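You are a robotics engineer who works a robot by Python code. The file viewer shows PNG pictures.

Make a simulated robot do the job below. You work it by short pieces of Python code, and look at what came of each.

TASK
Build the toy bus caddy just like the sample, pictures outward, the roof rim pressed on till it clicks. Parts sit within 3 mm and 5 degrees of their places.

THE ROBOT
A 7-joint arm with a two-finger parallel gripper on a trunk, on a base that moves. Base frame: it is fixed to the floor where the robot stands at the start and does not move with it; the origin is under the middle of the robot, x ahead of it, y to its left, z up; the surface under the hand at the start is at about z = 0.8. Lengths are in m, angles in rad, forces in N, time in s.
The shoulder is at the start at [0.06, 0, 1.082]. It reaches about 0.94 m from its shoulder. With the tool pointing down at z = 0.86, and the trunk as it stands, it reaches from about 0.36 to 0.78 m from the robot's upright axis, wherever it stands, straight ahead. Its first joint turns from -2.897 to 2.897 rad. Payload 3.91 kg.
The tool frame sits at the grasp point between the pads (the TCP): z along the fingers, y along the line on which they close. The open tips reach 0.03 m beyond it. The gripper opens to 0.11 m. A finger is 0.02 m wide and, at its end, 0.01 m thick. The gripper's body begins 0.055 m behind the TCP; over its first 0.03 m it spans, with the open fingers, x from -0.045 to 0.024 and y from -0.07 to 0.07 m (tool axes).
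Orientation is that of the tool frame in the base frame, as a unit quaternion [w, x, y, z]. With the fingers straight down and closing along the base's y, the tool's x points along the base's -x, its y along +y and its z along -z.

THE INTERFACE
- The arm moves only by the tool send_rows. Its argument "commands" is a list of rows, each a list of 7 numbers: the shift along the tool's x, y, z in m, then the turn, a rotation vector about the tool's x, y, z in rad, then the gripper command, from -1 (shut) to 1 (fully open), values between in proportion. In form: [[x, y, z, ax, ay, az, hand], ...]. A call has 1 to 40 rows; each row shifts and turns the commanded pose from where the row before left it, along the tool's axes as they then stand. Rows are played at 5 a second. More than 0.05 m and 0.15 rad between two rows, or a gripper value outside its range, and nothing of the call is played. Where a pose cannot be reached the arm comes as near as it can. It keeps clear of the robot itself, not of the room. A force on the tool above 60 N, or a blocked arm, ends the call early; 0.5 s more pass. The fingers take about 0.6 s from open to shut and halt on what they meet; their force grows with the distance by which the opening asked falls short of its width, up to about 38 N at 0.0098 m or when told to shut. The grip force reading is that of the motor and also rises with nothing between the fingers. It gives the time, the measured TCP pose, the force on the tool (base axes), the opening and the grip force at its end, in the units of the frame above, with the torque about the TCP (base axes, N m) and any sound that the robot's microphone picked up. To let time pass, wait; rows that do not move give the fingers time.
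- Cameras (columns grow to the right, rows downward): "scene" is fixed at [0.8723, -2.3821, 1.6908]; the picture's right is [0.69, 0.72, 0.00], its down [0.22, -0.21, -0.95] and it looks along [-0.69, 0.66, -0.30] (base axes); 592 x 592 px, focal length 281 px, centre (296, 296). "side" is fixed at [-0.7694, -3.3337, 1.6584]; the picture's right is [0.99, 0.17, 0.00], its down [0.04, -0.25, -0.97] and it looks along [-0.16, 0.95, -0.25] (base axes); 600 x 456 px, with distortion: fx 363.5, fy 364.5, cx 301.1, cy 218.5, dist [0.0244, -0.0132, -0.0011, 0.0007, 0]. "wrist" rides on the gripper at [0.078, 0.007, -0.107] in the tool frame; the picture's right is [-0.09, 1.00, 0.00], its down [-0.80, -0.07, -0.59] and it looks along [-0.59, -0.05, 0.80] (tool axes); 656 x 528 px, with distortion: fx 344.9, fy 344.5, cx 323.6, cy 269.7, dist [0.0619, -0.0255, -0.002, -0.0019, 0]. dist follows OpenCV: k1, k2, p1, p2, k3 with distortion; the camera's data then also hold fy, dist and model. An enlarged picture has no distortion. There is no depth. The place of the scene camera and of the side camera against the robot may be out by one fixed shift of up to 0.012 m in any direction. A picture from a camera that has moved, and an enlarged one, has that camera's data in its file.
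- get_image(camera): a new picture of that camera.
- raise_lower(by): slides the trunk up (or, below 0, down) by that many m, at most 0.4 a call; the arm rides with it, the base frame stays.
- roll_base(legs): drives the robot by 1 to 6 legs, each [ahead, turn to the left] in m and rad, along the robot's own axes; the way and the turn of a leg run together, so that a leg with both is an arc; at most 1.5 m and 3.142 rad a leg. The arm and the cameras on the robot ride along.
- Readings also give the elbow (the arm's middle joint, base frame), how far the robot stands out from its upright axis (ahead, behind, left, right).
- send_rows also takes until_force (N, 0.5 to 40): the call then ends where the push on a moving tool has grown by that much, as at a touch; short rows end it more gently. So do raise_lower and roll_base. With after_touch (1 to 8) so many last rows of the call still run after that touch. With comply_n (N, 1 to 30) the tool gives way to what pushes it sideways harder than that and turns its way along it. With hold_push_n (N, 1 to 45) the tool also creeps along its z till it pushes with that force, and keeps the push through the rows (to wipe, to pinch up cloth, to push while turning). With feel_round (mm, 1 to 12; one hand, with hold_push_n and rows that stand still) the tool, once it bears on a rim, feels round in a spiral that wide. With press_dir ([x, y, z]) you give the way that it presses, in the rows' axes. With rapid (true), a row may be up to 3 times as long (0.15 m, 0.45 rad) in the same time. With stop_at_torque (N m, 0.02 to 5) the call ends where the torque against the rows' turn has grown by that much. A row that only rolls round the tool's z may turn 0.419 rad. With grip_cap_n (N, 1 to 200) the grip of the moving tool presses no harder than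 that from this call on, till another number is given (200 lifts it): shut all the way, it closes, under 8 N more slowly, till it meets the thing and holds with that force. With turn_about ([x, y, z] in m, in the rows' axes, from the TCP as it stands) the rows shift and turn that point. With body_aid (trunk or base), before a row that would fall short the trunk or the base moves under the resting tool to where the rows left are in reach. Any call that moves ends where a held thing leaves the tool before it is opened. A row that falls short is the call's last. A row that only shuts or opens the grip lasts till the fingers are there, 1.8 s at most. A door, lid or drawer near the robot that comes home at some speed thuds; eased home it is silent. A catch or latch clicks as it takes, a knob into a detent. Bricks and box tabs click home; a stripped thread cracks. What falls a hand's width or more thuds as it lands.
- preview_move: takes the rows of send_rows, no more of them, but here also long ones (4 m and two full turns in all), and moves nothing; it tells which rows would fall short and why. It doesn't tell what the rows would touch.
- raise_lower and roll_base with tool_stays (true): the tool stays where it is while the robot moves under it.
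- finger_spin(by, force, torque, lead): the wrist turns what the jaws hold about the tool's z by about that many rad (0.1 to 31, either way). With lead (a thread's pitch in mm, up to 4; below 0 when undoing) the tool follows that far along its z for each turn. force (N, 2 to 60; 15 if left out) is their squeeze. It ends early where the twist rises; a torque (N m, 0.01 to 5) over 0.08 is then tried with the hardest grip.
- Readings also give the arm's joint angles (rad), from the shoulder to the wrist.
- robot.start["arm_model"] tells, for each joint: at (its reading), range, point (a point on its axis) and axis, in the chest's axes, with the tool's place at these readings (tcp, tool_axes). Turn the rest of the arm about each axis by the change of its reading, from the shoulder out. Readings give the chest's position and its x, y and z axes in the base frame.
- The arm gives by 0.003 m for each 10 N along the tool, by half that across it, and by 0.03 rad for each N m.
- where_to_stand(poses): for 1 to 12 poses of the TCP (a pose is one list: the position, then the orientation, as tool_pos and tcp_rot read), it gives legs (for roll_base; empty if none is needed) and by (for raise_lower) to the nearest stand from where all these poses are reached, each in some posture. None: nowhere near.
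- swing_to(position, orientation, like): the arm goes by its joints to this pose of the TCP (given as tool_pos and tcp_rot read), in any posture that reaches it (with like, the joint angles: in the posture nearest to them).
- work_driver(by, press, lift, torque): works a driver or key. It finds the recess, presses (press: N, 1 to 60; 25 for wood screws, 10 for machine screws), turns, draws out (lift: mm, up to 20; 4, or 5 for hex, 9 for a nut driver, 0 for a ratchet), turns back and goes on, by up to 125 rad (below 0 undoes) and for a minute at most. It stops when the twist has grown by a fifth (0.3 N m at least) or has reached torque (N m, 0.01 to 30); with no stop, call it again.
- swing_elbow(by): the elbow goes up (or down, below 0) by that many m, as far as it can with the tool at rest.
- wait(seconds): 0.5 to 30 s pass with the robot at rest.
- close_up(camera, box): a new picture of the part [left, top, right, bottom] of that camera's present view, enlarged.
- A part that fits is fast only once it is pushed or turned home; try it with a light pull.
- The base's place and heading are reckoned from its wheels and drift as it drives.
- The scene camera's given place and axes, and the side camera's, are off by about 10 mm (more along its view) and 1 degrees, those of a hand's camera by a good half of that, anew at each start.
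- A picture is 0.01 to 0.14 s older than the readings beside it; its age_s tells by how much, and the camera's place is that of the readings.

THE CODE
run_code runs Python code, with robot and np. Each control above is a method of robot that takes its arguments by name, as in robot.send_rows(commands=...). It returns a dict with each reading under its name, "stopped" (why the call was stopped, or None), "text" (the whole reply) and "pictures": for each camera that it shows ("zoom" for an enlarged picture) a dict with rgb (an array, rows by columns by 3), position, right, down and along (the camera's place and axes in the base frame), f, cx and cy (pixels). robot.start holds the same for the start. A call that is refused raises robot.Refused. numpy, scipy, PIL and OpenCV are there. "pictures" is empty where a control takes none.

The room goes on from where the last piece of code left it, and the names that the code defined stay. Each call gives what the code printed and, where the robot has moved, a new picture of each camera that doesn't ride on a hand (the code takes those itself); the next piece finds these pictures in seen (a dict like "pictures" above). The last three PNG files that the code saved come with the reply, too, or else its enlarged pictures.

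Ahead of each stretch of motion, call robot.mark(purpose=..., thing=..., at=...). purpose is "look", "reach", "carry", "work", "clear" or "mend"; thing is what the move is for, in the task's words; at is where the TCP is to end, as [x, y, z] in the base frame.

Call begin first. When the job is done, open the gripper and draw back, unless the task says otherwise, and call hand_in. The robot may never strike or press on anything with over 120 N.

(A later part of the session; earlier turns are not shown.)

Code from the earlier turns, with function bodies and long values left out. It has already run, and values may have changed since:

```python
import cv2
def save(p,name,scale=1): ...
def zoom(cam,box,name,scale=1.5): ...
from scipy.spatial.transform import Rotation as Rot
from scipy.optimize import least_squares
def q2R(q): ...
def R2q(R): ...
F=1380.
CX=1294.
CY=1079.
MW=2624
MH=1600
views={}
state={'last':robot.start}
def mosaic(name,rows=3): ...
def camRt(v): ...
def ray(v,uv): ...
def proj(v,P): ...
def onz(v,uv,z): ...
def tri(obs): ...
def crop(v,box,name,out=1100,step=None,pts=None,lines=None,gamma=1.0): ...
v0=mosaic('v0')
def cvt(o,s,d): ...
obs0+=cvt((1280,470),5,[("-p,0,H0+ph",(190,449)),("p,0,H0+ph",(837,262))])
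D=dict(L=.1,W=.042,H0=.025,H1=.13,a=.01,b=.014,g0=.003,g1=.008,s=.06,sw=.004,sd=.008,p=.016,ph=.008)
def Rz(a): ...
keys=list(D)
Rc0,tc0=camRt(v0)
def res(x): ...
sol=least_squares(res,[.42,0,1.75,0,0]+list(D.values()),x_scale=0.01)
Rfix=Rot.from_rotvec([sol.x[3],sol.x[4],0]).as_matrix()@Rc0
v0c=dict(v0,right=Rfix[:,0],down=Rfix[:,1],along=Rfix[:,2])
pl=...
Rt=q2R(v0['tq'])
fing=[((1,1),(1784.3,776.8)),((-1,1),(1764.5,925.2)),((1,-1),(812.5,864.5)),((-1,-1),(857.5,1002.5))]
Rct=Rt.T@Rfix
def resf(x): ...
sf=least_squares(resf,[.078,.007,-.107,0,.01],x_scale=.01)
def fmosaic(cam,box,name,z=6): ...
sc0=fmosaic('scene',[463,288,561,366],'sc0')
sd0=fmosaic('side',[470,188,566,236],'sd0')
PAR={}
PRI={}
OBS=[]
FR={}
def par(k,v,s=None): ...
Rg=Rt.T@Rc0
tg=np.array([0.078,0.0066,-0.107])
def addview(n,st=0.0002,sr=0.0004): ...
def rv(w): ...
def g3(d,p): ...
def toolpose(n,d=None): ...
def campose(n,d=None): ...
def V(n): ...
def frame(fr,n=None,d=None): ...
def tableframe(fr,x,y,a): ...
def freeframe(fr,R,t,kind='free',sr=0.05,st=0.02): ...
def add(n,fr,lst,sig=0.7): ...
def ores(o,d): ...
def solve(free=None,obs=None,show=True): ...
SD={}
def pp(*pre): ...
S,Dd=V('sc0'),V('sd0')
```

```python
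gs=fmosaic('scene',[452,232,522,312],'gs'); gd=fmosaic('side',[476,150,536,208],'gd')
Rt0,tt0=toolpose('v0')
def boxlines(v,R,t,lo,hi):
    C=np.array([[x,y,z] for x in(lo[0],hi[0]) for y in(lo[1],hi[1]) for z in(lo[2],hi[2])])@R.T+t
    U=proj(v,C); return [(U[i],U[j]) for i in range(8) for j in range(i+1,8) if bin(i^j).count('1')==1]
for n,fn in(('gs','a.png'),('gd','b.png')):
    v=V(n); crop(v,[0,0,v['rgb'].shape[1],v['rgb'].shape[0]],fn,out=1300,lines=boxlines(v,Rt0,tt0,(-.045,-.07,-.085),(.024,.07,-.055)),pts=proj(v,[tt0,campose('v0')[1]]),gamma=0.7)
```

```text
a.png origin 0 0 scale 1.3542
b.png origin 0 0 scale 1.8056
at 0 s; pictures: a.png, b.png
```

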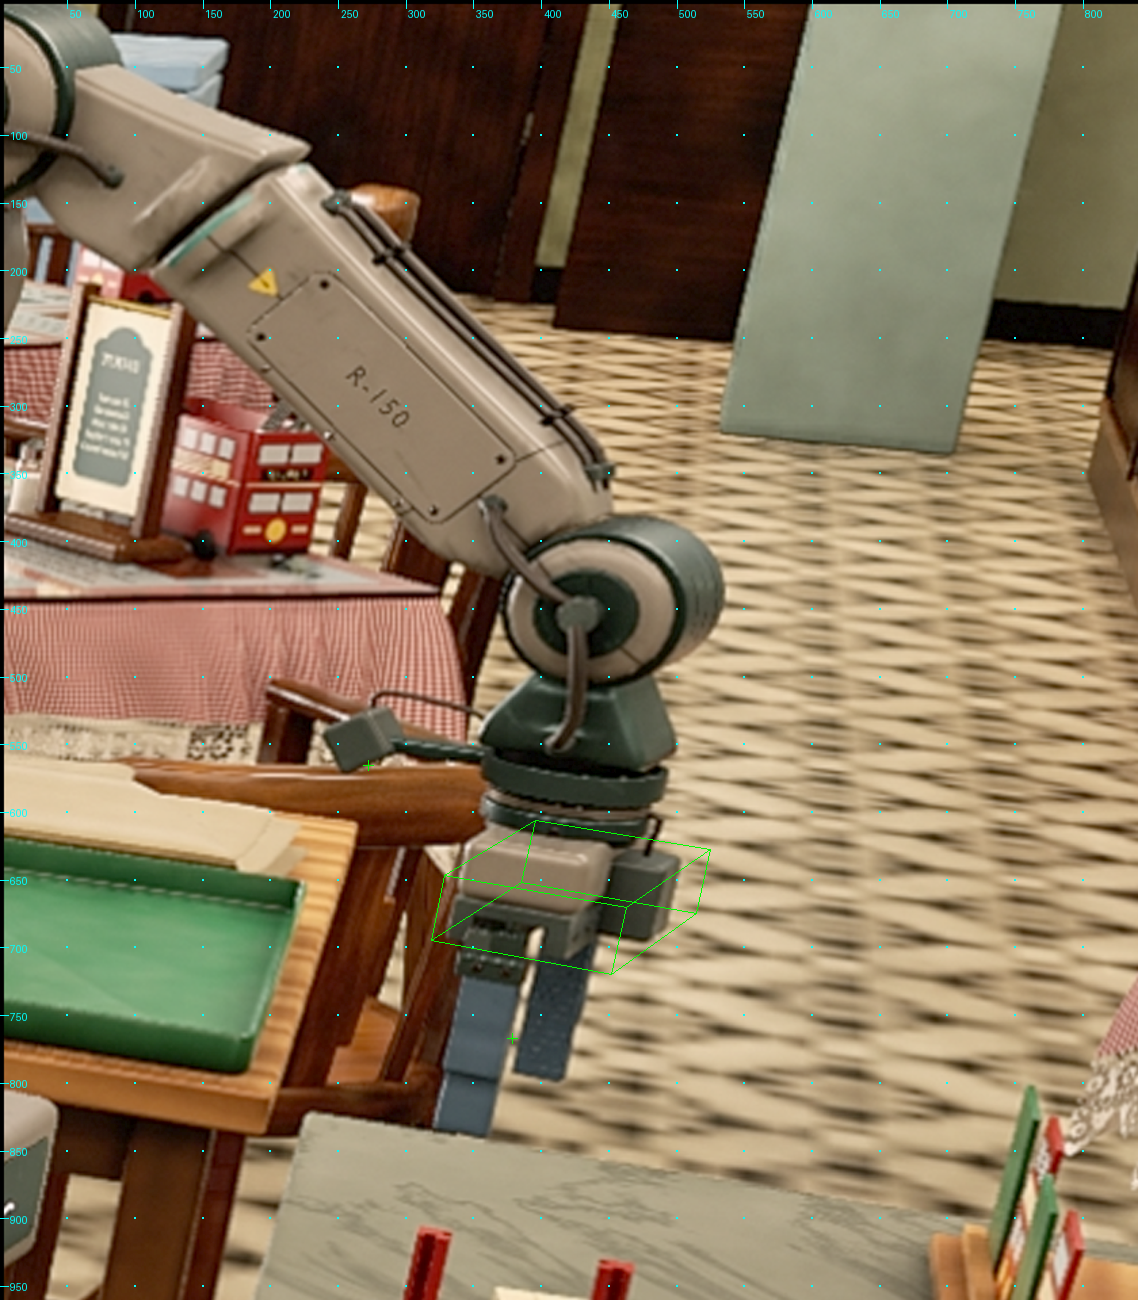

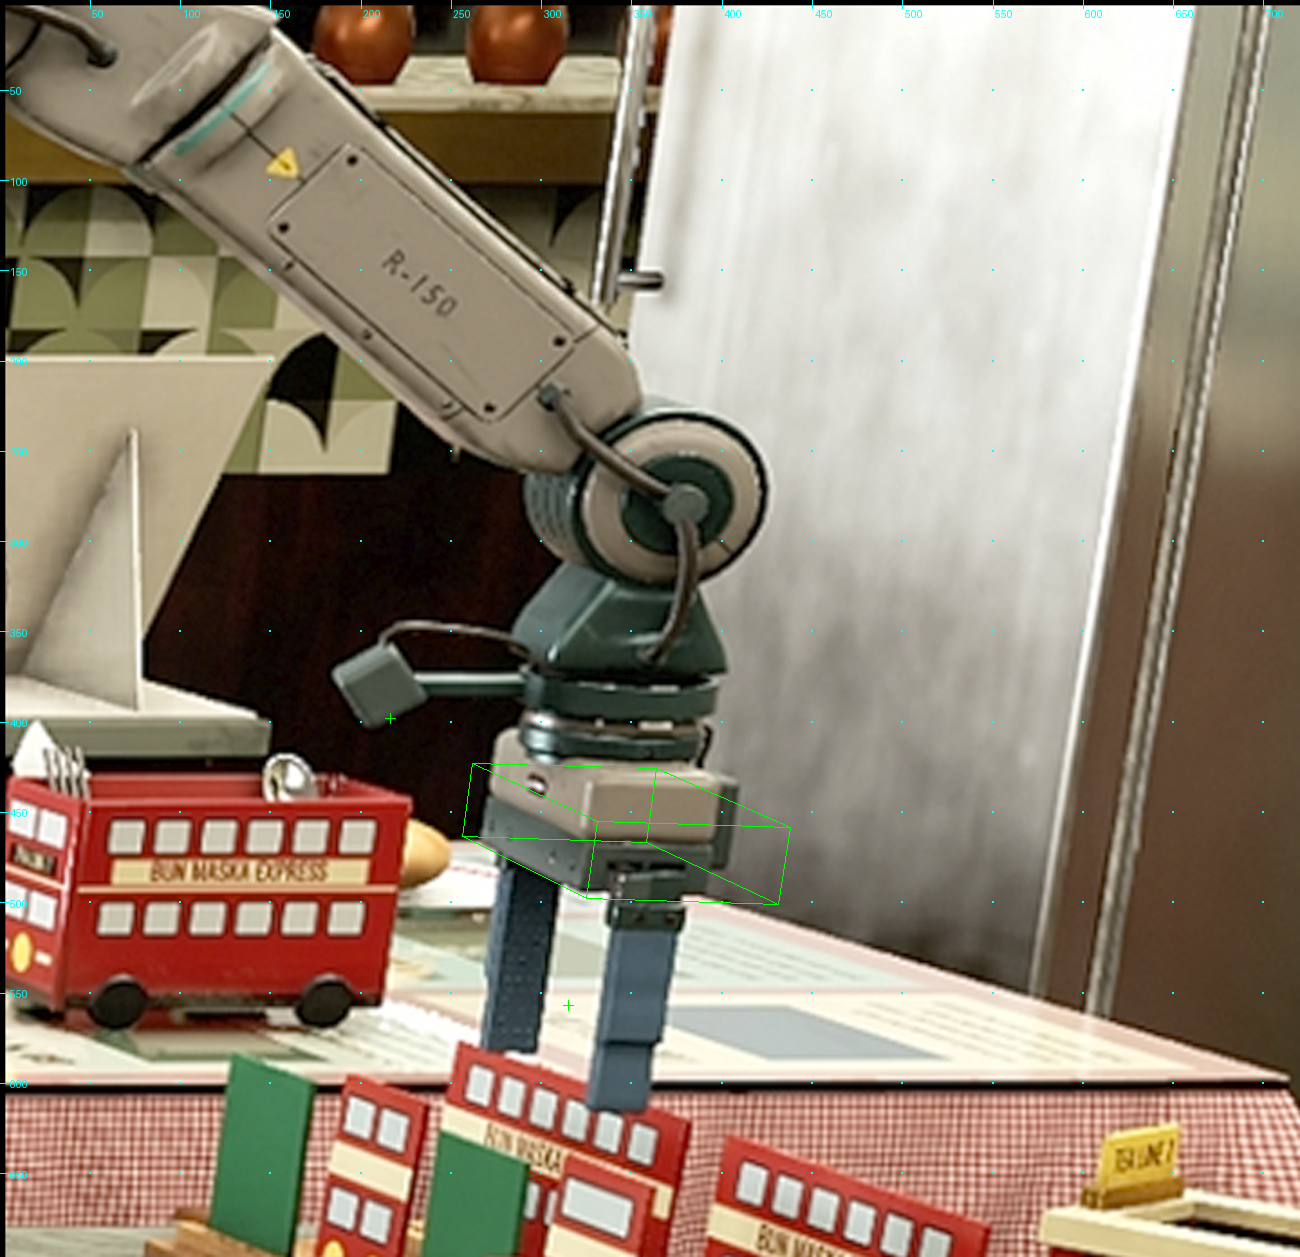

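```python
from scipy.spatial.transform import Slerp
R0=np.diag([-1.,1,-1])
def RY(deg): return Rz(np.radians(deg))@R0
def G(w): return float(np.clip(w/0.055-1,-1,1))
state['cmd']=(R0.copy(),toolpose('v0')[1].copy()); state['g']=1.0
LOG=[]
def blend(pts,rad):
    pts=[np.array(p,float) for p in pts]; out=[pts[0]]
    rad=np.broadcast_to(rad,max(1,len(pts)-2))
    for i in range(1,len(pts)-1):
        a,b,c=pts[i-1],pts[i],pts[i+1]; la,lc=np.linalg.norm(b-a),np.linalg.norm(c-b)
        ra=min(rad[i-1],la*(0.5 if i>1 else 0.999)); rc=min(rad[i-1],lc*(0.5 if i<len(pts)-2 else 0.999))
        p0=b+(a-b)*ra/la; p2=b+(c-b)*rc/lc
        out+=list(np.linspace(out[-1],p0,20)[1:]); out+=[(1-s)**2*p0+2*s*(1-s)*b+s*s*p2 for s in np.linspace(0,1,20)[1:]]
    out+=list(np.linspace(out[-1],pts[-1],20)[1:])
    return np.array(out)
def plan(pts,R=None,g=None,rad=0.05,v=0.2,w=0.7,turn=(0,1),gspan=(0,0.7),rotvec=None,nmin=2):
    Rs,ts=state['cmd']; R=Rs if R is None else R
    P=blend([ts]+list(pts),rad); s=np.r_[0,np.cumsum(np.linalg.norm(np.diff(P,axis=0),axis=1))]+np.arange(len(P))*1e-10; Ltot=s[-1]
    w_=Rot.from_matrix(R@Rs.T).as_rotvec() if rotvec is None else np.array(rotvec,float)
    extra=Rot.from_matrix(R@(rv(w_)@Rs).T).as_rotvec(); ang=np.linalg.norm(w_)+np.linalg.norm(extra)
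    u=np.linspace(0,1,600)
    def ramp(u,a,b,e=0.15):
        x=np.clip((u-a)/(b-a),0,1); return np.where(x<e,x*x/(2*e),np.where(x>1-e,(1-e)-(1-x)**2/(2*e),x-e/2))/(1-e)
    fr=ramp(u,*turn); dt=np.maximum(np.diff(u)*Ltot/v,np.diff(fr)*ang/w); T=np.r_[0,np.cumsum(dt)]
    acc=min(0.5,T[-1]); n=max(nmin,int(np.ceil((T[-1]+acc)/0.2)))
    tt=ramp(np.arange(1,n+1)/n,0,1,e=min(0.5,max(1e-3,acc/(n*0.2))))*T[-1]; uu=np.interp(tt,T,u)
    g0=state['g']; g=g0 if g is None else g; poses=[]
    for k,x in enumerate(uu):
        f_=float(np.interp(x,u,fr)); p=np.array([np.interp(x*Ltot,s,P[:,i]) for i in range(3)])
        poses.append((rv(extra*f_)@rv(w_*f_)@Rs,p,g0+(g-g0)*float(np.clip((x-gspan[0])/(gspan[1]-gspan[0]),0,1))))
    return poses
def torows(poses):
    R,t=state['cmd']; rows=[]
    for Rn,tn,g in poses:
        rows.append([*map(float,R.T@(tn-t)),*map(float,Rot.from_matrix(R.T@Rn).as_rotvec()),float(g)]); R,t=Rn,tn
    return rows
def meas():
    p=robot.get_image(camera='wrist')['pictures']['wrist']; R,t=camRt(p); Rn=R@Rg.T; return Rn,t-Rn@tg
def report(r):
    state['last']=r; Rm,tm=meas(); Rc,tc=state['cmd']; state['meas']=(Rm,tm)
    LOG.append((r['t'],Rc.copy(),tc.copy(),Rm,tm,np.array(r['tool_pos']),np.array(r['tcp_rot']),np.array(r['joint angles'])))
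    print('t',r['t'],'stop:',r['stopped'],'| meas',tm,'m-c mm',np.round((tm-tc)*1000,2),'rot mrad',np.round(Rot.from_matrix(Rm@Rc.T).as_rotvec()*1000,1),'read-m',np.round((np.array(r['tool_pos'])-tm)*1000,2),'F',r['contact_force'],'T',r['torque'],'w',r['grip_width'],'gf',r['gripper_force'])
    known=('t:','tool_pos','tcp_rot','contact_force','torque','grip_width','gripper_force','joint angles','elbow','trunk travel','robot x','stands out','chest')
    ex=[l for l in r['text'].split('\n') if l and not l.startswith(known)]
    if ex: print('   ',ex)
def run(poses,check=True,**kw):
    rows=torows(poses)
    if check:
        pv=robot.preview_move(commands=rows[:40]); print('preview:',pv['text'][:200])
    r=robot.send_rows(commands=rows,**kw)
    state['cmd']=(poses[-1][0].copy(),poses[-1][1].copy()); state['g']=poses[-1][2]
    report(r); return r
def hold(g,n=1): R,t=state['cmd']; return [(R,t,g)]*n
ps=plan([(0.338,0.208,1.01),(0.336,0.214,0.905)],RY(-79),G(0.03),rad=0.06,turn=(0,0.85))
print(len(ps),robot.preview_move(commands=torows(ps)))
```

```text
15 {'stopped': None, 'text': 'every row is in reach', 'every row is in reach': '', 'pictures': {}}
at 0 s; pictures: scene, side
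```

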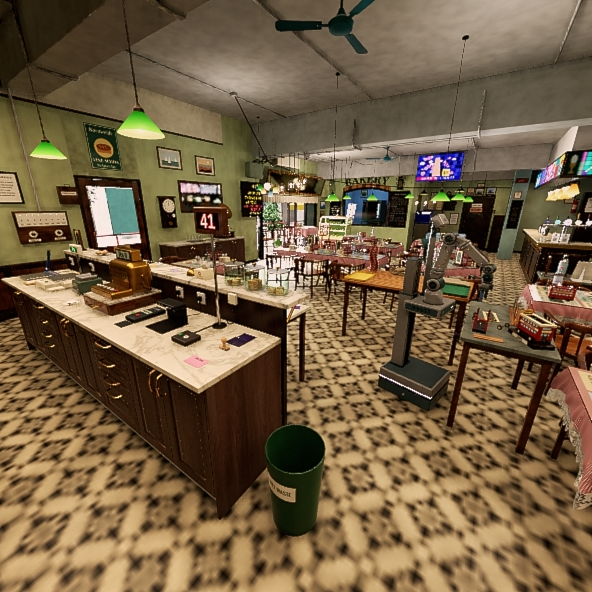

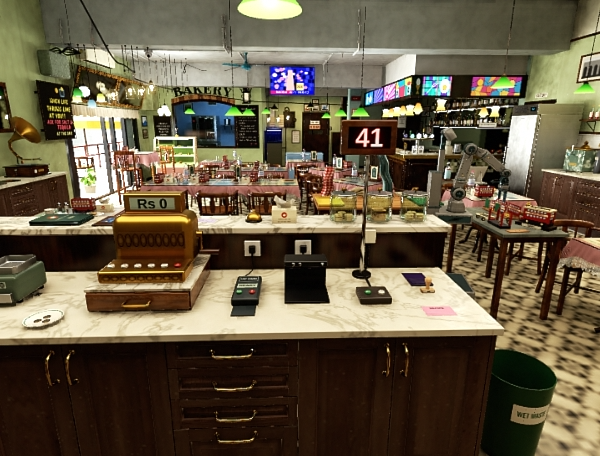

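```python
robot.mark(purpose='reach',thing='first axle with wheels',at=[0.336,0.214,0.844])
r=run(plan([(0.338,0.208,1.015),(0.336,0.214,0.92)],RY(-79),G(0.03),rad=0.06,turn=(0,0.85)),check=False)
v1=mosaic('v1'); crop(v1,[0,0,MW,MH],'a.png',out=1312); print(r['joint angles'])
```

```text
t 3.4 stop: None | meas [0.3357 0.2123 0.9184] m-c mm [-0.35 -1.71 -1.62] rot mrad [-4.8 -1.2  2.9] read-m [-1.45  0.61  1.62] F [-0.4, 0.5, -0.3] T [0.01, -0.01, 0.0] w 0.03 gf 0.1
    ["joints allow a turn about the tool's z of: [2.094, -6.283]"]
a.png origin 0 0 scale 0.5
[-0.492, 0.356, 0.187, 2.354, -0.157, 0.442, 2.185]
at 3 s; pictures: scene, side, a.png
```

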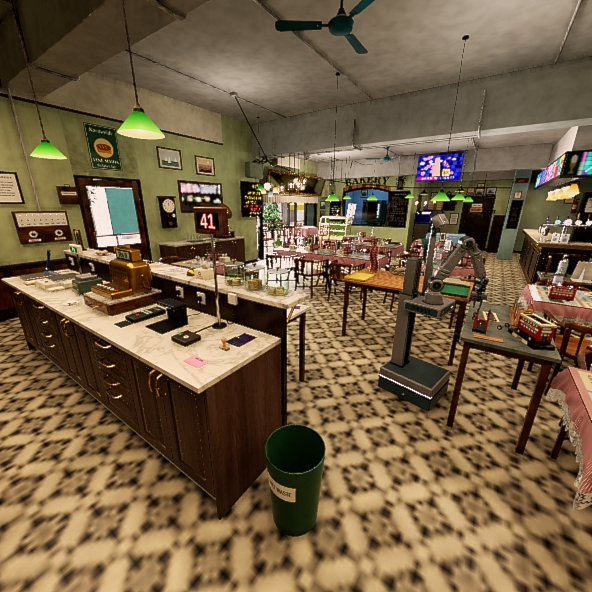

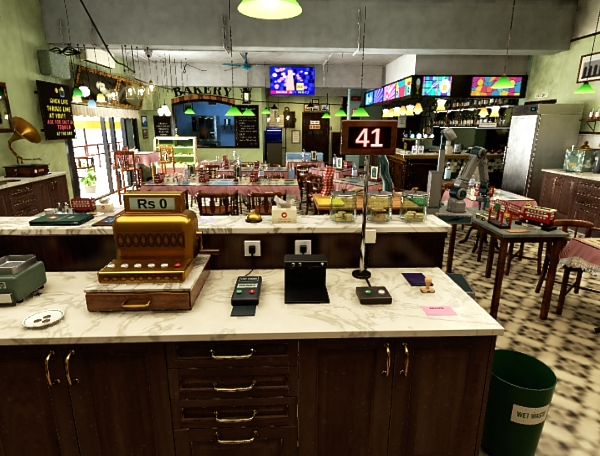

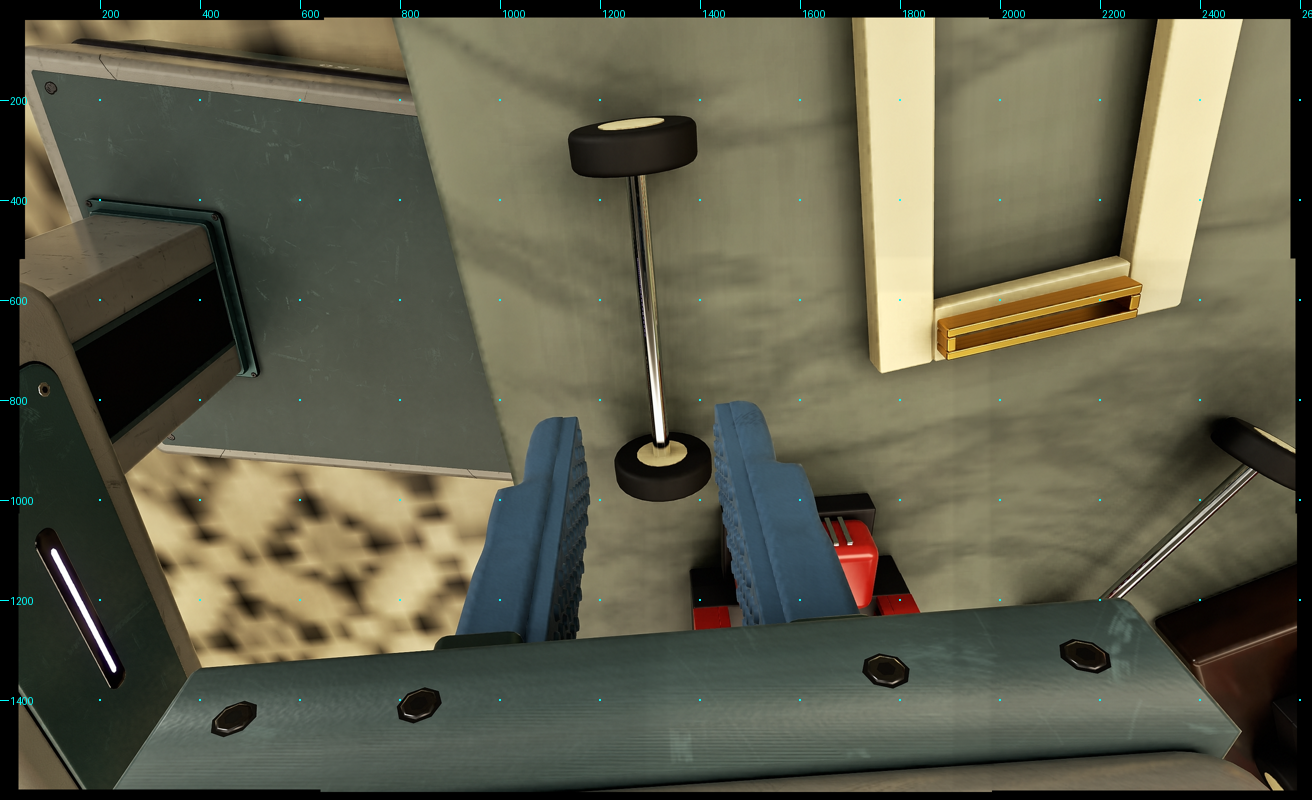

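```python
print(r['text'])
AM=robot.start['arm_model']
def FK(q):
    R=np.eye(3);t=np.zeros(3)
    for a,p,ax,qq in zip(AM['at'],AM['point'],AM['axis'],q):
        ax=np.array(ax)/np.linalg.norm(ax); Ri=rv(ax*(qq-a)); p=np.array(p); t=t+R@(p-Ri@p); R=R@Ri
    return R@np.array(AM['tool_axes']).T, R@np.array(AM['tcp'])+t
Rf,tf=FK(r['joint angles']); print('FK',tf,tf+r['chest position'],Rot.from_matrix(Rf@RY(-79).T).as_rotvec()*1000)
print('read rot',Rot.from_matrix(q2R(r['tcp_rot'])@RY(-79).T).as_rotvec()*1000)
print({k:v for k,v in r['pictures'].get('wrist',{}).items() if k!='rgb'})
print({k:v for k,v in robot.get_image(camera='wrist')['pictures']['wrist'].items() if k!='rgb'})
print({k:v1[k] for k in('position','right','down','along')})
crop(v1,[1080,200,1480,400],'a.png',out=1200,gamma=0.7)
crop(v1,[1080,780,1880,1280],'b.png',out=1600,gamma=0.6)
crop(v1,[1700,460,2400,780],'c.png',out=1400)
```

```text
t: 3.4
tool_pos: [0.3342, 0.2129, 0.92]
tcp_rot: [0.0, 0.635, 0.773, -0.002]
contact_force: [-0.4, 0.5, -0.3]
torque: [0.01, -0.01, 0.0]
grip_width: 0.03
gripper_force: 0.1
joint angles: [-0.492, 0.356, 0.187, 2.354, -0.157, 0.442, 2.185]
elbow: [0.2046, 0.0864, 1.4226]
joints allow a turn about the tool's z of: [2.094, -6.283]
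trunk travel left (down, up): [-0.527, 0.083]
robot x, y, heading: [0.0007, 0.0005, 0.001]
stands out: [0.395, 0.25, 0.315, 0.258]
chest position: [-0.0001, -0.0006, 1.0815]
chest axes: [[1.0, 0.0, -0.0001], [0.0, 1.0, -0.0002], [0.0001, 0.0002, 1.0]]
FK [ 0.3356  0.2131 -0.1621] [0.3355 0.2125 0.9194] [-1.4274 -1.4001  3.248 ]
read rot [-3.0853  2.5434  3.4124]
{}
{'position': array([0.3269, 0.2906, 1.025 ]), 'right': array([0.9943, 0.1072, 0.0007]), 'down': array([ 0.0856, -0.7974,  0.5975]), 'along': array([ 0.0645, -0.5939, -0.8019]), 'f': 344.9, 'cx': 323.6, 'cy': 269.7, 'fy': 344.5, 'dist': array([ 0.0619, -0.0255, -0.002 , -0.0019,  0.    ]), 'model': 'radial', 'age_s': 0.053}
{'position': array([0.3269, 0.2906, 1.025 ]), 'right': array([0.9943, 0.1072, 0.0007]), 'down': array([ 0.0856, -0.7974,  0.5975]), 'along': array([ 0.0645, -0.5939, -0.8019])}
a.png origin 1080 200 scale 3.0
b.png origin 1080 780 scale 2.0
c.png origin 1700 460 scale 2.0
at 3 s; pictures: a.png, b.png, c.png
```

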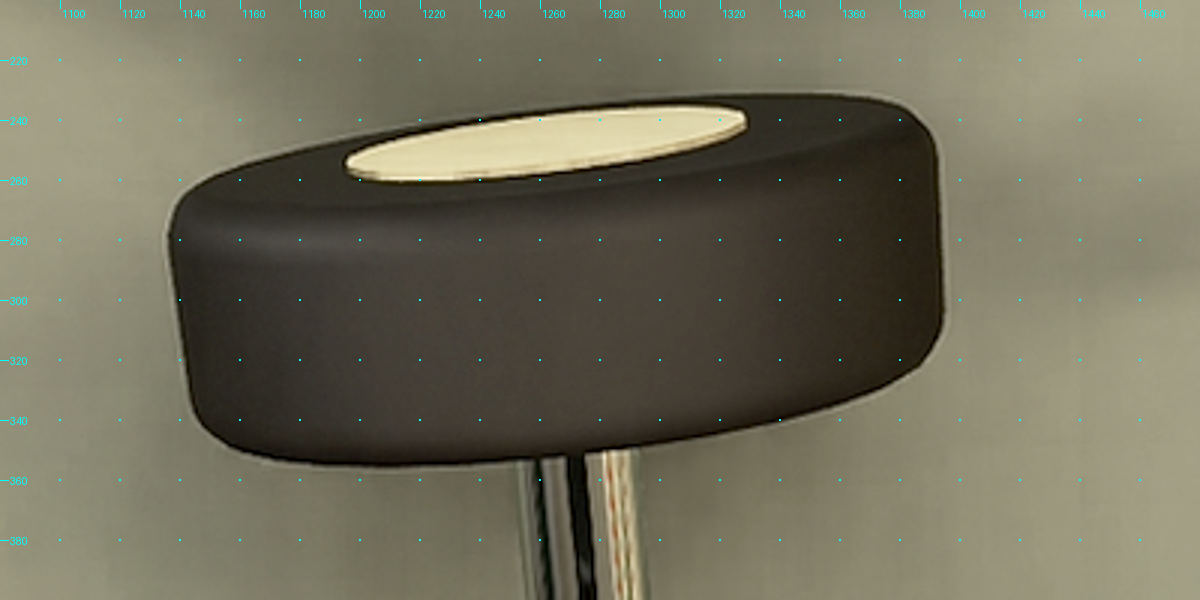

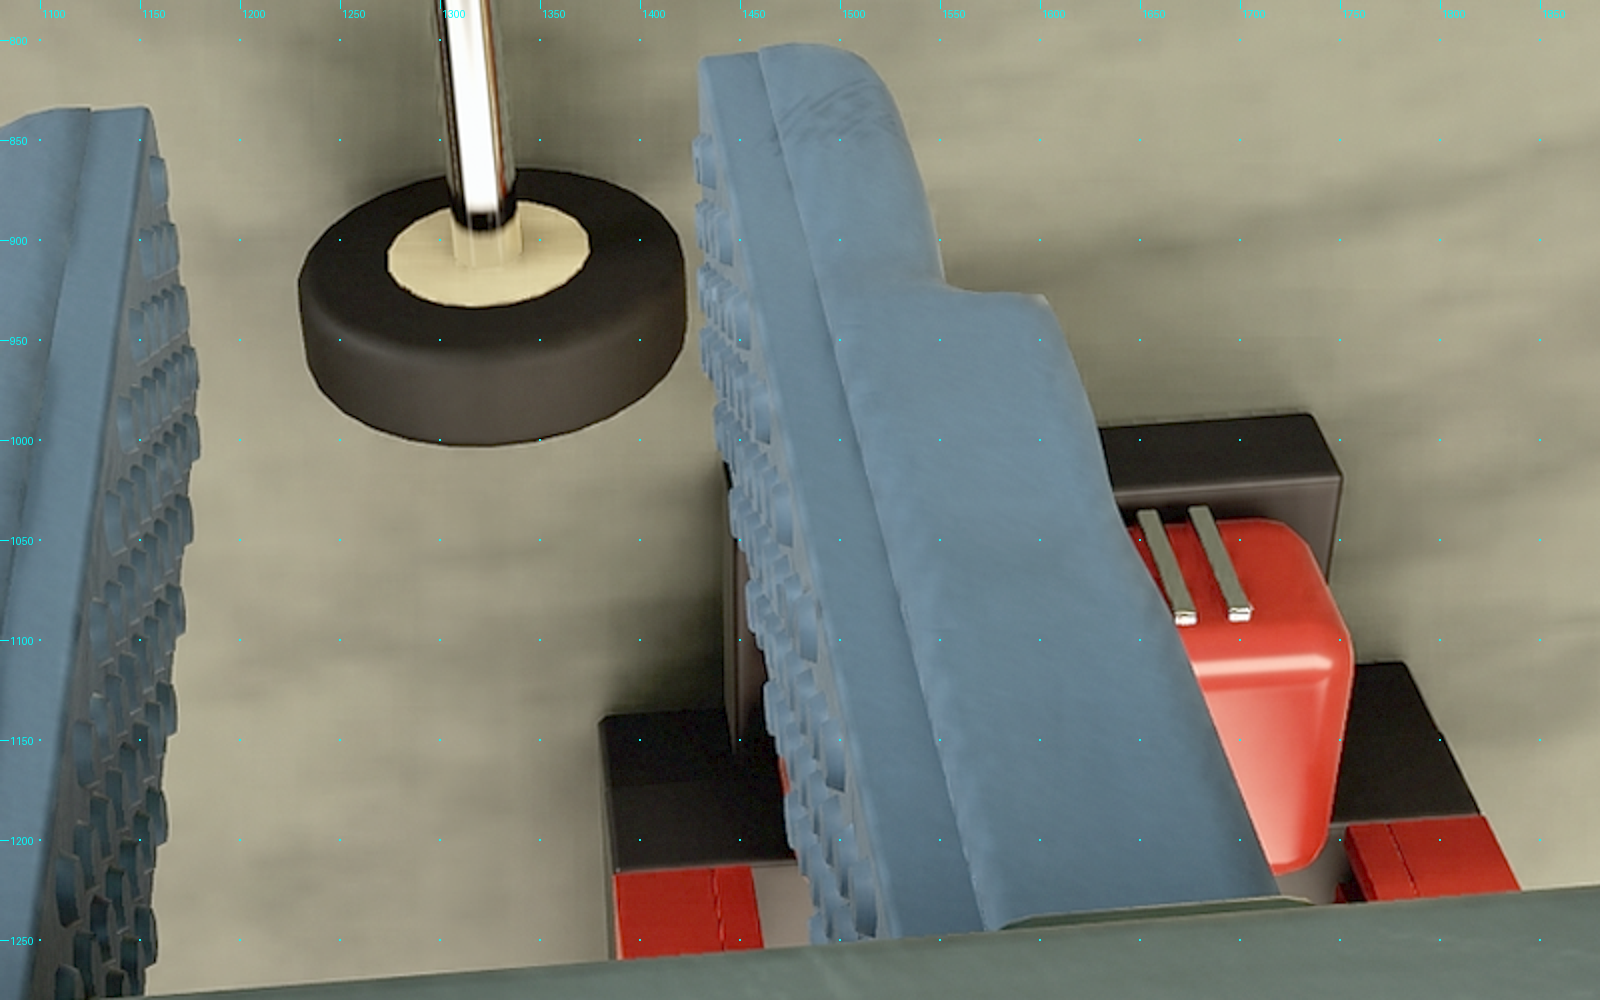

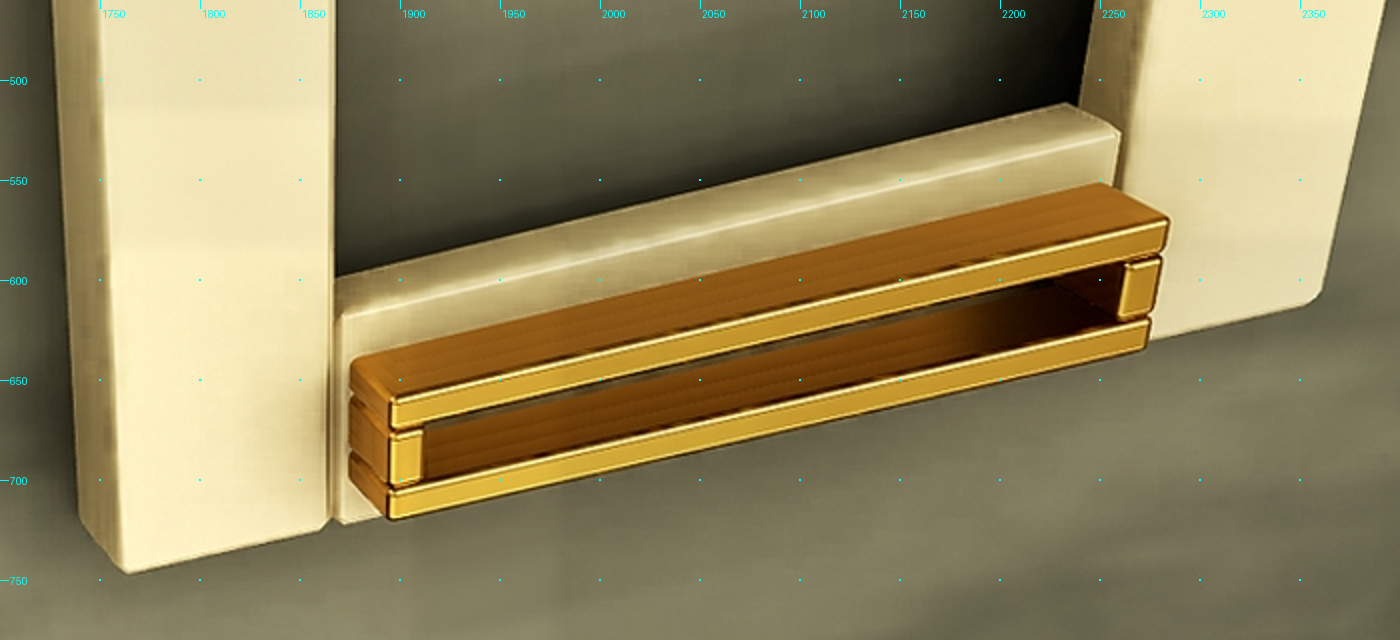

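```python
addview('v1',0.0004,0.001)
par('pado',0.0005,0.001); OBS[:]=[o for o in OBS if o['fr']!='tool']; PAR.pop('pady'); PRI.pop('pady')
add('v0','tool',[(f'{a}*padx,{b}*(0.055+pado),padz',u) for (a,b),u in fing])
add('v1','tool',cvt((1080,780),2,[('padx,0.015+pado,padz',(700,57)),('padx,-0.015-pado,padz',(149,107))]))
add('v1','ch',cvt((1080,780),2,[('L,W,0',(599,717)),('L,W,H0',(615,874)),('L,W-b,H0',(751,866)),('L,-W,0',(1407,660)),('L,-W,H0',(1484,815)),('L,-W+b,H0',(1345,825))]))
tableframe('rim',0.425,0.325,np.radians(290))
for k,v in dict(rL=.108,rW=.047,rH=.012,rw=.018,hu=.098,hw=.005,hl=.031,hh=.022,hs=.0025,hsl=.028).items(): par(k,v)
add('v1','rim',cvt((1700,460),2,[('rL,-rW,rH',(126,575)),('rL,rW,rH',(1321,300)),('rL,-rW,0',(79,520)),('hu-hw,-hl,hh',(388,399)),('hu+hw,-hl,hh',(388,521)),('hu-hw,hl,hh',(1171,216)),('hu+hw,hl,hh',(1148,348)),('hu-hs,-hsl,hh',(423,426)),('hu+hs,-hsl,hh',(422,483)),('hu-hs,hsl,hh',(1127,260)),('hu+hs,hsl,hh',(1117,322)),('rL-rw,-rW+rw,rH',(334,317)),('rL-rw,rW-rw,rH',(1126,130))]),1.2)
add('v0','rim',cvt((2000,0),1.5,[('rL,-rW,rH',(274,581)),('rL,rW,rH',(309,1090)),('rL,-rW,0',(232,567)),('hu+hw,-hl,hh',(337,697)),('hu-hw,-hl,hh',(406,668)),('hu+hw,hl,hh',(353,1011)),('hu-hw,hl,hh',(417,988))]),1.2)
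add('sc0','rim',cvt((0,0),1.2755,[('-rL,-rW,rH',(299,357)),('-rL,rW,rH',(495,384)),('rL,rW,rH',(559,518))]),1.5)
add('sd0','rim',cvt((0,0),1.5,[('-rL,-rW,rH',(106,452)),('-rL,rW,rH',(258,447)),('rL,rW,rH',(533,543))]),1.5)
solve(); pp('zt','he_*','pad*','ch_*','pl_*','v0*','v1*',*keys,'pL','pW','pT'); pp('rim*','rL','rW','rH','rw','hu','hw','hl','hh','hs','hsl')
v=V('v1')
def U(o,s,p): return np.array(o)+np.array(p)/s
for rz in (0.018,0.0175):
    z=PAR['zt']+rz
    a=onz(v,U((1080,200),3,(546,142)),z); b_=onz(v,U((1080,780),2,(488,252)),z)
    d1=np.linalg.norm(onz(v,U((1080,200),3,(176,310)),z)-onz(v,U((1080,200),3,(941,240)),z))
    d2=np.linalg.norm(onz(v,U((1080,780),2,(300,312)),z)-onz(v,U((1080,780),2,(686,285)),z))
    dr=np.linalg.norm(onz(v,U((1080,780),2,(441,100)),z)-onz(v,U((1080,780),2,(510,96)),z))
    print('outer hub',a,'inner hub',b_,np.linalg.norm(a-b_),np.degrees(np.arctan2(*(a-b_)[1::-1])),d1,d2,dr)
    # wheel width from the top line
    print('top of far wheel',onz(v,U((1080,780),2,(488,352)),z+rz),onz(v,U((1080,780),2,(490,446)),z+rz))
    print('top of near wheel',onz(v,U((1080,200),3,(535,205)),z+rz),onz(v,U((1080,200),3,(550,457)),z+rz))
```

```text
v0/ch:0.55(1.8) v0/pl:0.30(0.7) sc0/ch:1.01(1.9) sc0/pl:1.28(3.4) sd0/ch:0.66(1.2) sd0/pl:0.62(1.2) v0/tool:0.34(0.7) v1/tool:0.20(0.3) v1/ch:0.33(0.5) v1/rim:0.80(2.6) v0/rim:0.58(1.3) sc0/rim:0.40(0.6) sd0/rim:0.65(1.1)
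L=104.49±0.15; W=43.67±0.07; H0=25.39±0.17; H1=130.94±0.28; a=9.88±0.14; b=13.71±0.04; g0=2.80±0.05; g1=7.91±0.05; s=59.85±0.10; sw=3.90±0.05; sd=11.61±0.45; p=15.98±0.09; ph=8.47±0.42; zt=800.51±0.74; he_tx=2.12±0.17; he_rx=-17.53±0.57; he_ty=-2.62±0.13; he_ry=-5.77±0.60; he_tz=-7.14±0.55; he_rz=1.70±0.77; padx=9.65±0.04; padz=30.07±0.49; v0_tx=0.00±0.19; v0_rx=-0.04±0.39; v0_ty=-0.01±0.20; v0_ry=-0.05±0.40; v0_tz=-0.10±0.20; v0_rz=0.04±0.39; ch_x=428.48±0.25; ch_y=10.12±0.20; ch_a=1751.74±0.85; pl_x=520.43±0.40; pl_y=-149.95±0.38; pl_a=299.75±1.32; pL=87.73±0.16; pW=28.88±0.12; pT=6.92±0.29; v1_tx=-0.02±0.27; v1_rx=0.29±0.96; v1_ty=0.07±0.37; v1_ry=-0.12±0.89; v1_tz=0.39±0.32; v1_rz=-0.44±0.80; pado=0.82±0.08
rim_x=424.44±0.48; rim_y=324.85±1.01; rim_a=5059.28±1.71; rL=109.33±0.99; rW=47.61±0.13; rH=12.39±0.28; rw=17.83±0.14; hu=100.29±0.99; hw=5.18±0.08; hl=28.84±0.10; hh=21.38±0.24; hs=2.42±0.10; hsl=26.16±0.10
outer hub [0.326  0.2705 0.8185] inner hub [0.3461 0.1714 0.8185] 0.10106929689732463 101.4855067861089 0.03475183060571311 0.034707014466659684 0.005901517198629138
top of far wheel [0.3453 0.1721 0.8365] [0.3466 0.1628 0.8365]
top of near wheel [0.3255 0.27   0.8365] [0.327  0.2609 0.8365]
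outer hub [0.326  0.2704 0.818 ] inner hub [0.3461 0.1711 0.818 ] 0.10130541034689339 101.48550678610893 0.03483301623631545 0.034788095399856264 0.005915304052067668
top of far wheel [0.3455 0.1715 0.8355] [0.3467 0.1621 0.8355]
top of near wheel [0.3256 0.2699 0.8355] [0.327  0.2607 0.8355]
at 3 s; pictures: none, as the robot has not moved
```

```python
def corr(t,R=None,k=1.0):
    Rm,tm=state['meas']; Rc,tc=state['cmd']
    tt=np.array(t)-k*(tm-tc)
    if R is None: return tt
    return tt, rv(-k*Rot.from_matrix(Rm@Rc.T).as_rotvec())@R
t_,R_=corr((0.3372,0.2153,0.8437),RY(-78.5),0.7)
r=run(plan([t_],R_,G(0.022),v=0.12),check=False)
```

```text
t 5.0 stop: None | meas [0.3354 0.2156 0.8448] m-c mm [-2.02 -0.86 -0.06] rot mrad [-9.4 -0.2 -4.5] read-m [-0.62  0.46  0.03] F [-0.8, -0.1, -0.5] T [-0.03, -0.01, 0.01] w 0.0218 gf 0.1
    ["joints allow a turn about the tool's z of: [2.094, -6.283]"]
at 5 s; pictures: scene, side
```

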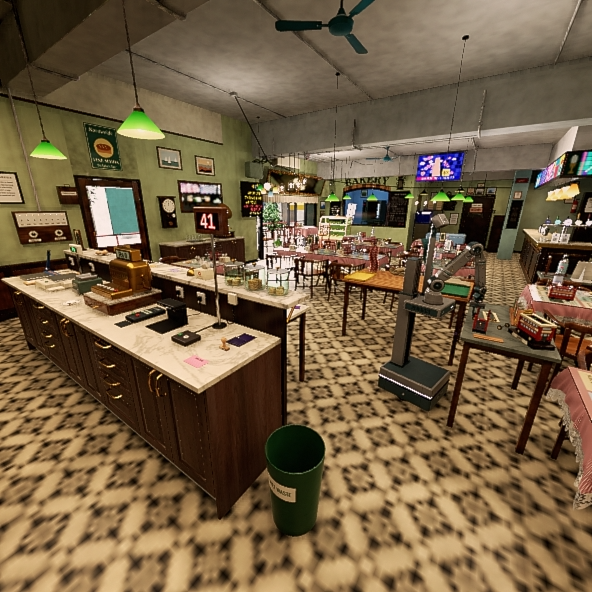

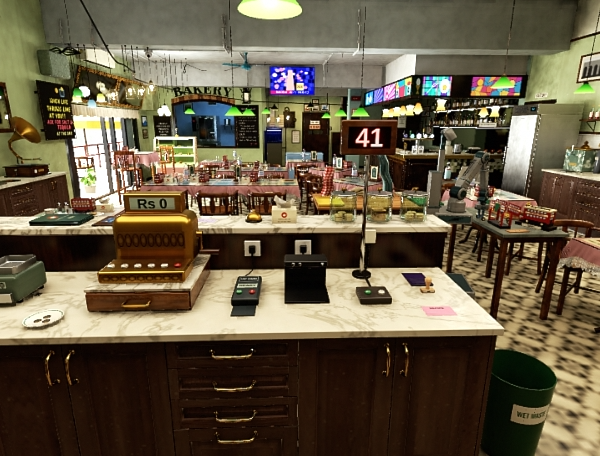

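```python
def fkrep(r=None):
    r=r or state['last']; Rc,tc=state['cmd']
    Rf,tf=FK(r['joint angles']); A=np.array(r['chest axes']).T; Rf=A@Rf; tf=A@tf+r['chest position']
    print('FK-c',np.round((tf-tc)*1000,2),np.round(Rot.from_matrix(Rf@Rc.T).as_rotvec()*1000,1),'read-c',np.round((r['tool_pos']-tc)*1000,2),np.round(Rot.from_matrix(q2R(r['tcp_rot'])@Rc.T).as_rotvec()*1000,1),'chest',r['chest position'],'q',r['joint angles'])
fkrep(); print(state['cmd'][1])
v2=mosaic('v2'); 
def P3(fr,ex,n=None):
    Rf,tf=frame(fr,n); return np.array([eval(e,{'np':np},PAR) for e in ex],float)@Rf.T+tf
rimex=['rL,-rW,rH','rL,rW,rH','hu-hw,-hl,hh','hu+hw,-hl,hh','hu-hw,hl,hh','hu+hw,hl,hh']
pts=proj(V('v2'),np.vstack([P3('rim',rimex),[[0.326,0.2704,0.818],[0.3461,0.1711,0.818]]])); print(pts)
crop(v2,[1000,200,2624,1300],'a.png',out=1624,pts=pts)
```

```text
FK-c [-2.6  -0.23 -1.02] [-4.9 -0.9 -3.9] read-c [-2.64 -0.4  -0.03] [-7.7  0.2 -4.6] chest [-0.0001, -0.0006, 1.0815] q [-0.592, 0.569, 0.086, 2.351, -0.211, 0.229, 2.246]
[0.3374 0.2165 0.8448]
[[1921.7663 1007.1893]
 [2744.7696  841.2103]
 [2122.7573  917.8752]
 [2112.9252  990.824 ]
 [2674.326   804.2038]
 [2642.6973  885.0465]
 [1262.0401  383.8121]
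 [1342.4657 1198.3084]]
a.png origin 1000 200 scale 1.0
at 5 s; pictures: a.png
```

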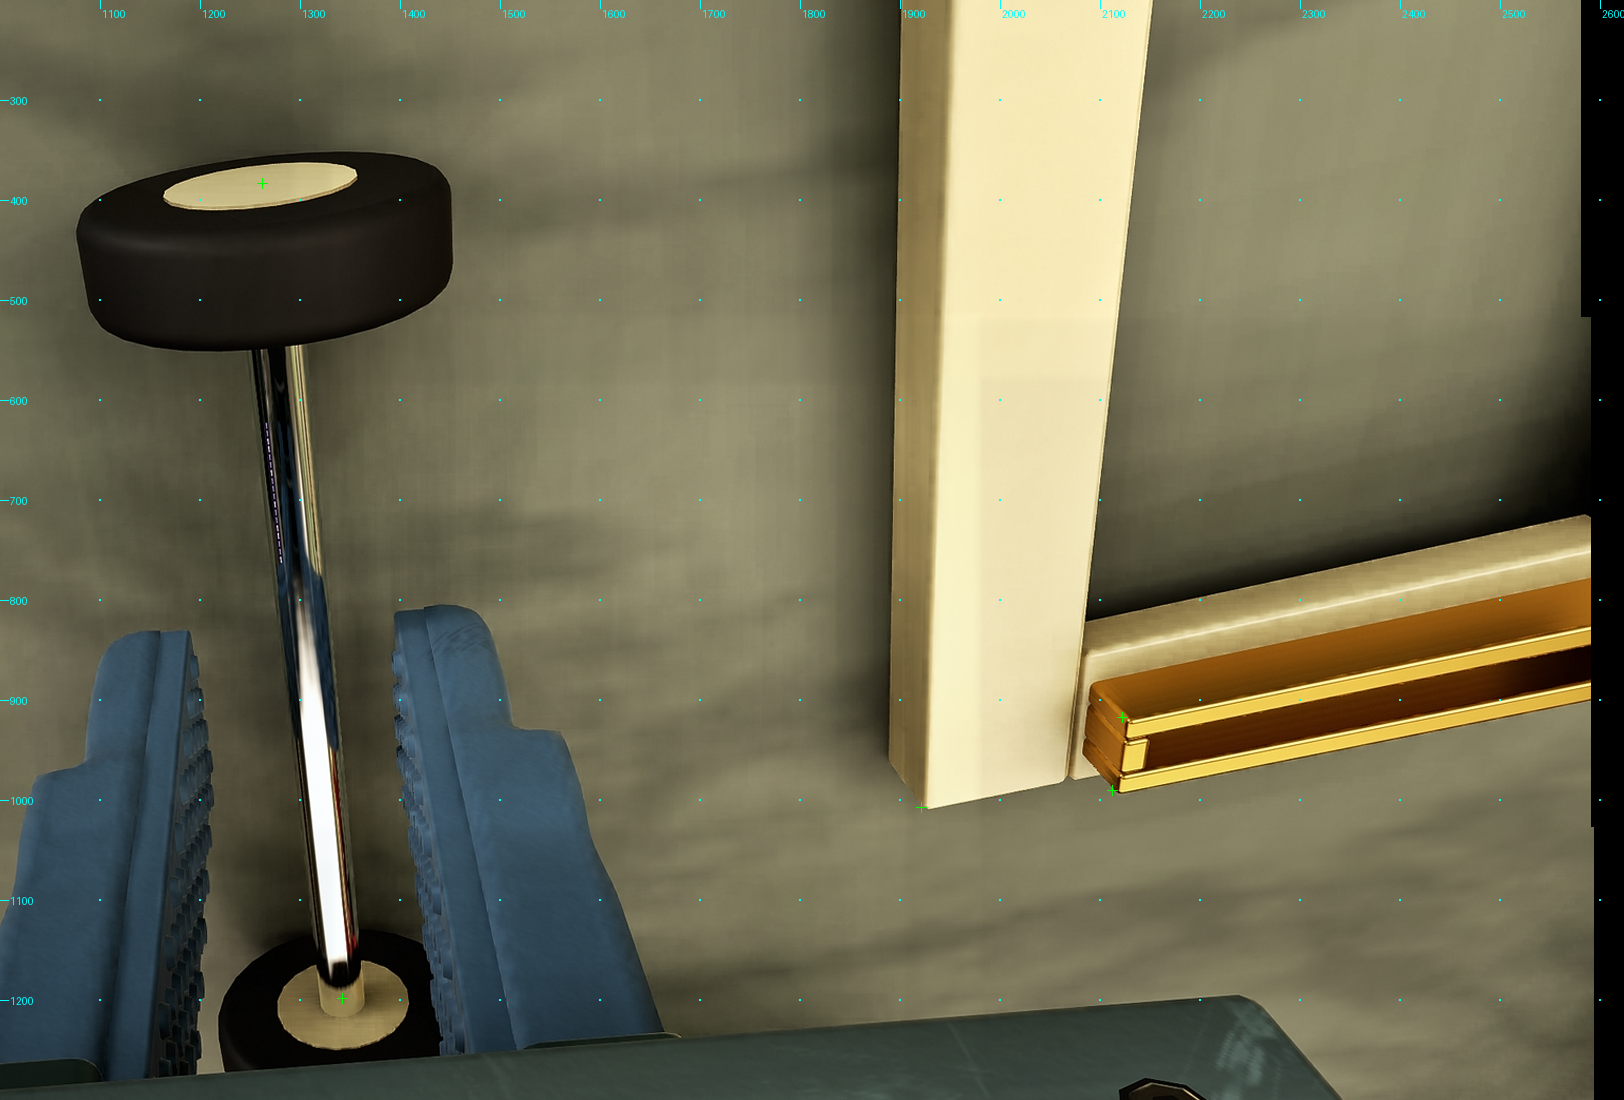

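```python
r=run(hold(-1),check=False)
def CH(u,v,z): Rf,tf=frame('ch'); return Rf@np.array([u,v,z])+tf
cha=np.degrees(PAR['ch_a'])
tgt=CH(PAR['s'],0,0)
if 0.002<r['grip_width']<0.008:
    robot.mark(purpose='carry',thing='first axle with wheels',at=[*map(float,tgt[:2]),0.857])
    tc=state['cmd'][1]
    ps=plan([(tc[0],tc[1],1.005),(tgt[0],tgt[1],1.005),(tgt[0],tgt[1],0.905)],RY(cha-90),rad=0.05,turn=(0.1,0.72))
    print(np.array([p[1] for p in ps]))
    r=run(ps); fkrep()
    v3=mosaic('v3'); crop(v3,[0,0,MW,MH],'a.png',out=1312)
```

```text
t 5.5 stop: None | meas [0.3353 0.2158 0.845 ] m-c mm [-2.11 -0.74  0.13] rot mrad [-9.4  0.2 -3.8] read-m [-0.63  0.45  0.04] F [-0.5, -0.1, -0.6] T [0.02, 0.02, 0.04] w 0.0047 gf 38.0
    ['mean force: [0.11, 0.09, 0.63]', "joints allow a turn about the tool's z of: [2.094, -6.283]"]
[[0.3374 0.2165 0.8527]
 [0.3374 0.2165 0.8763]
 [0.3374 0.2165 0.9106]
 [0.3374 0.2165 0.9301]
 [0.3374 0.2165 0.9483]
 [0.3378 0.2158 0.9665]
 [0.3404 0.2111 0.9838]
 [0.3462 0.2005 0.9971]
 [0.3542 0.1857 1.0037]
 [0.3629 0.1697 1.005 ]
 [0.3716 0.1537 1.005 ]
 [0.3803 0.1377 1.005 ]
 [0.3892 0.1215 1.005 ]
 [0.4047 0.0929 1.0016]
 [0.4167 0.0709 0.9736]
 [0.4177 0.069  0.9364]
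 [0.4177 0.069  0.9129]
 [0.4177 0.069  0.905 ]]
preview: every row is in reach
t 8.6 stop: stopped in row 14: the held thing left the tool; the commanded pose is now the measured one | meas [0.4011 0.1032 1.0028] m-c mm [-16.6   34.21  97.8 ] rot mrad [  6.5   1.8 -27.3] read-m [-0.41  0.79 -0.5 ] F [0.3, -0.7, -0.7] T [0.02, -0.01, -0.03] w 0.0001 gf 29.0
    ["joints allow a turn about the tool's z of: [2.967, -4.363]", 'heard: thud', 'stopped in row 14: the held thing left the tool; the commanded pose is now the measured one']
FK-c [-16.81  34.66  97.75] [  6.4   5.7 -27. ] read-c [-17.01  35.01  97.3 ] [  5.8   2.5 -26.8] chest [0.0012, -0.0001, 1.0824] q [0.115, 0.185, 0.442, 2.271, -0.11, 0.709, 0.25]
a.png origin 0 0 scale 0.5
at 9 s; pictures: scene, side, a.png
```

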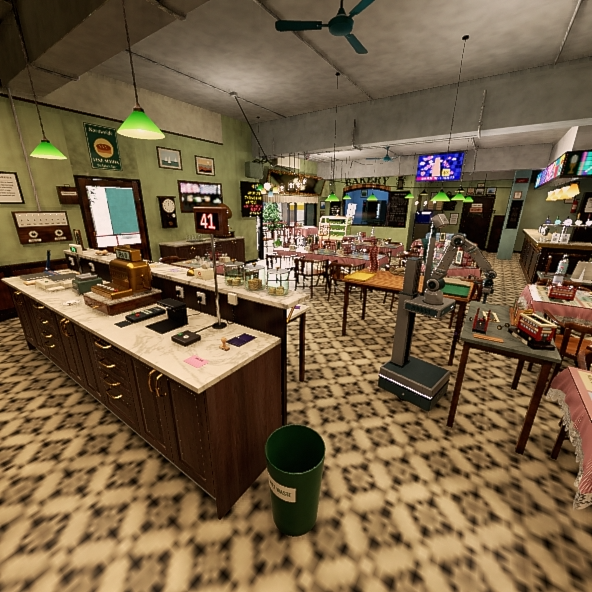

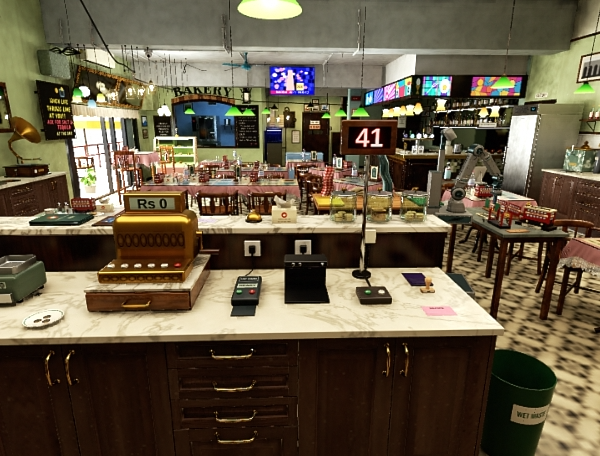

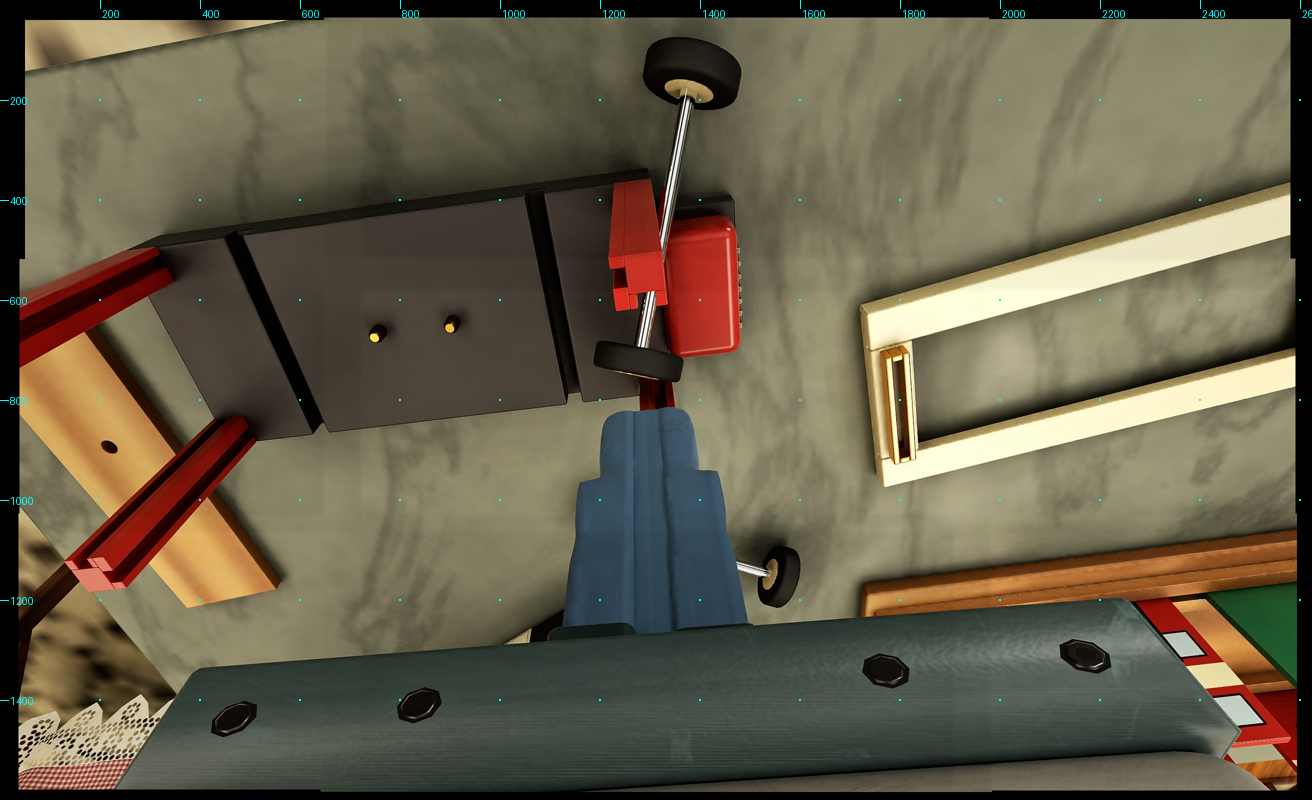

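```python
state['cmd']=(state['meas'][0].copy(),state['meas'][1].copy())
v4=mosaic('v4'); crop(v4,[0,0,MW,MH],'a.png',out=1312)
zoom('scene',[440,280,540,380],'b.png',1.7)
zoom('side',[470,180,540,235],'c.png',1.7)
```

```text
a.png origin 0 0 scale 0.5
at 9 s; pictures: a.png, b.png, c.png
```

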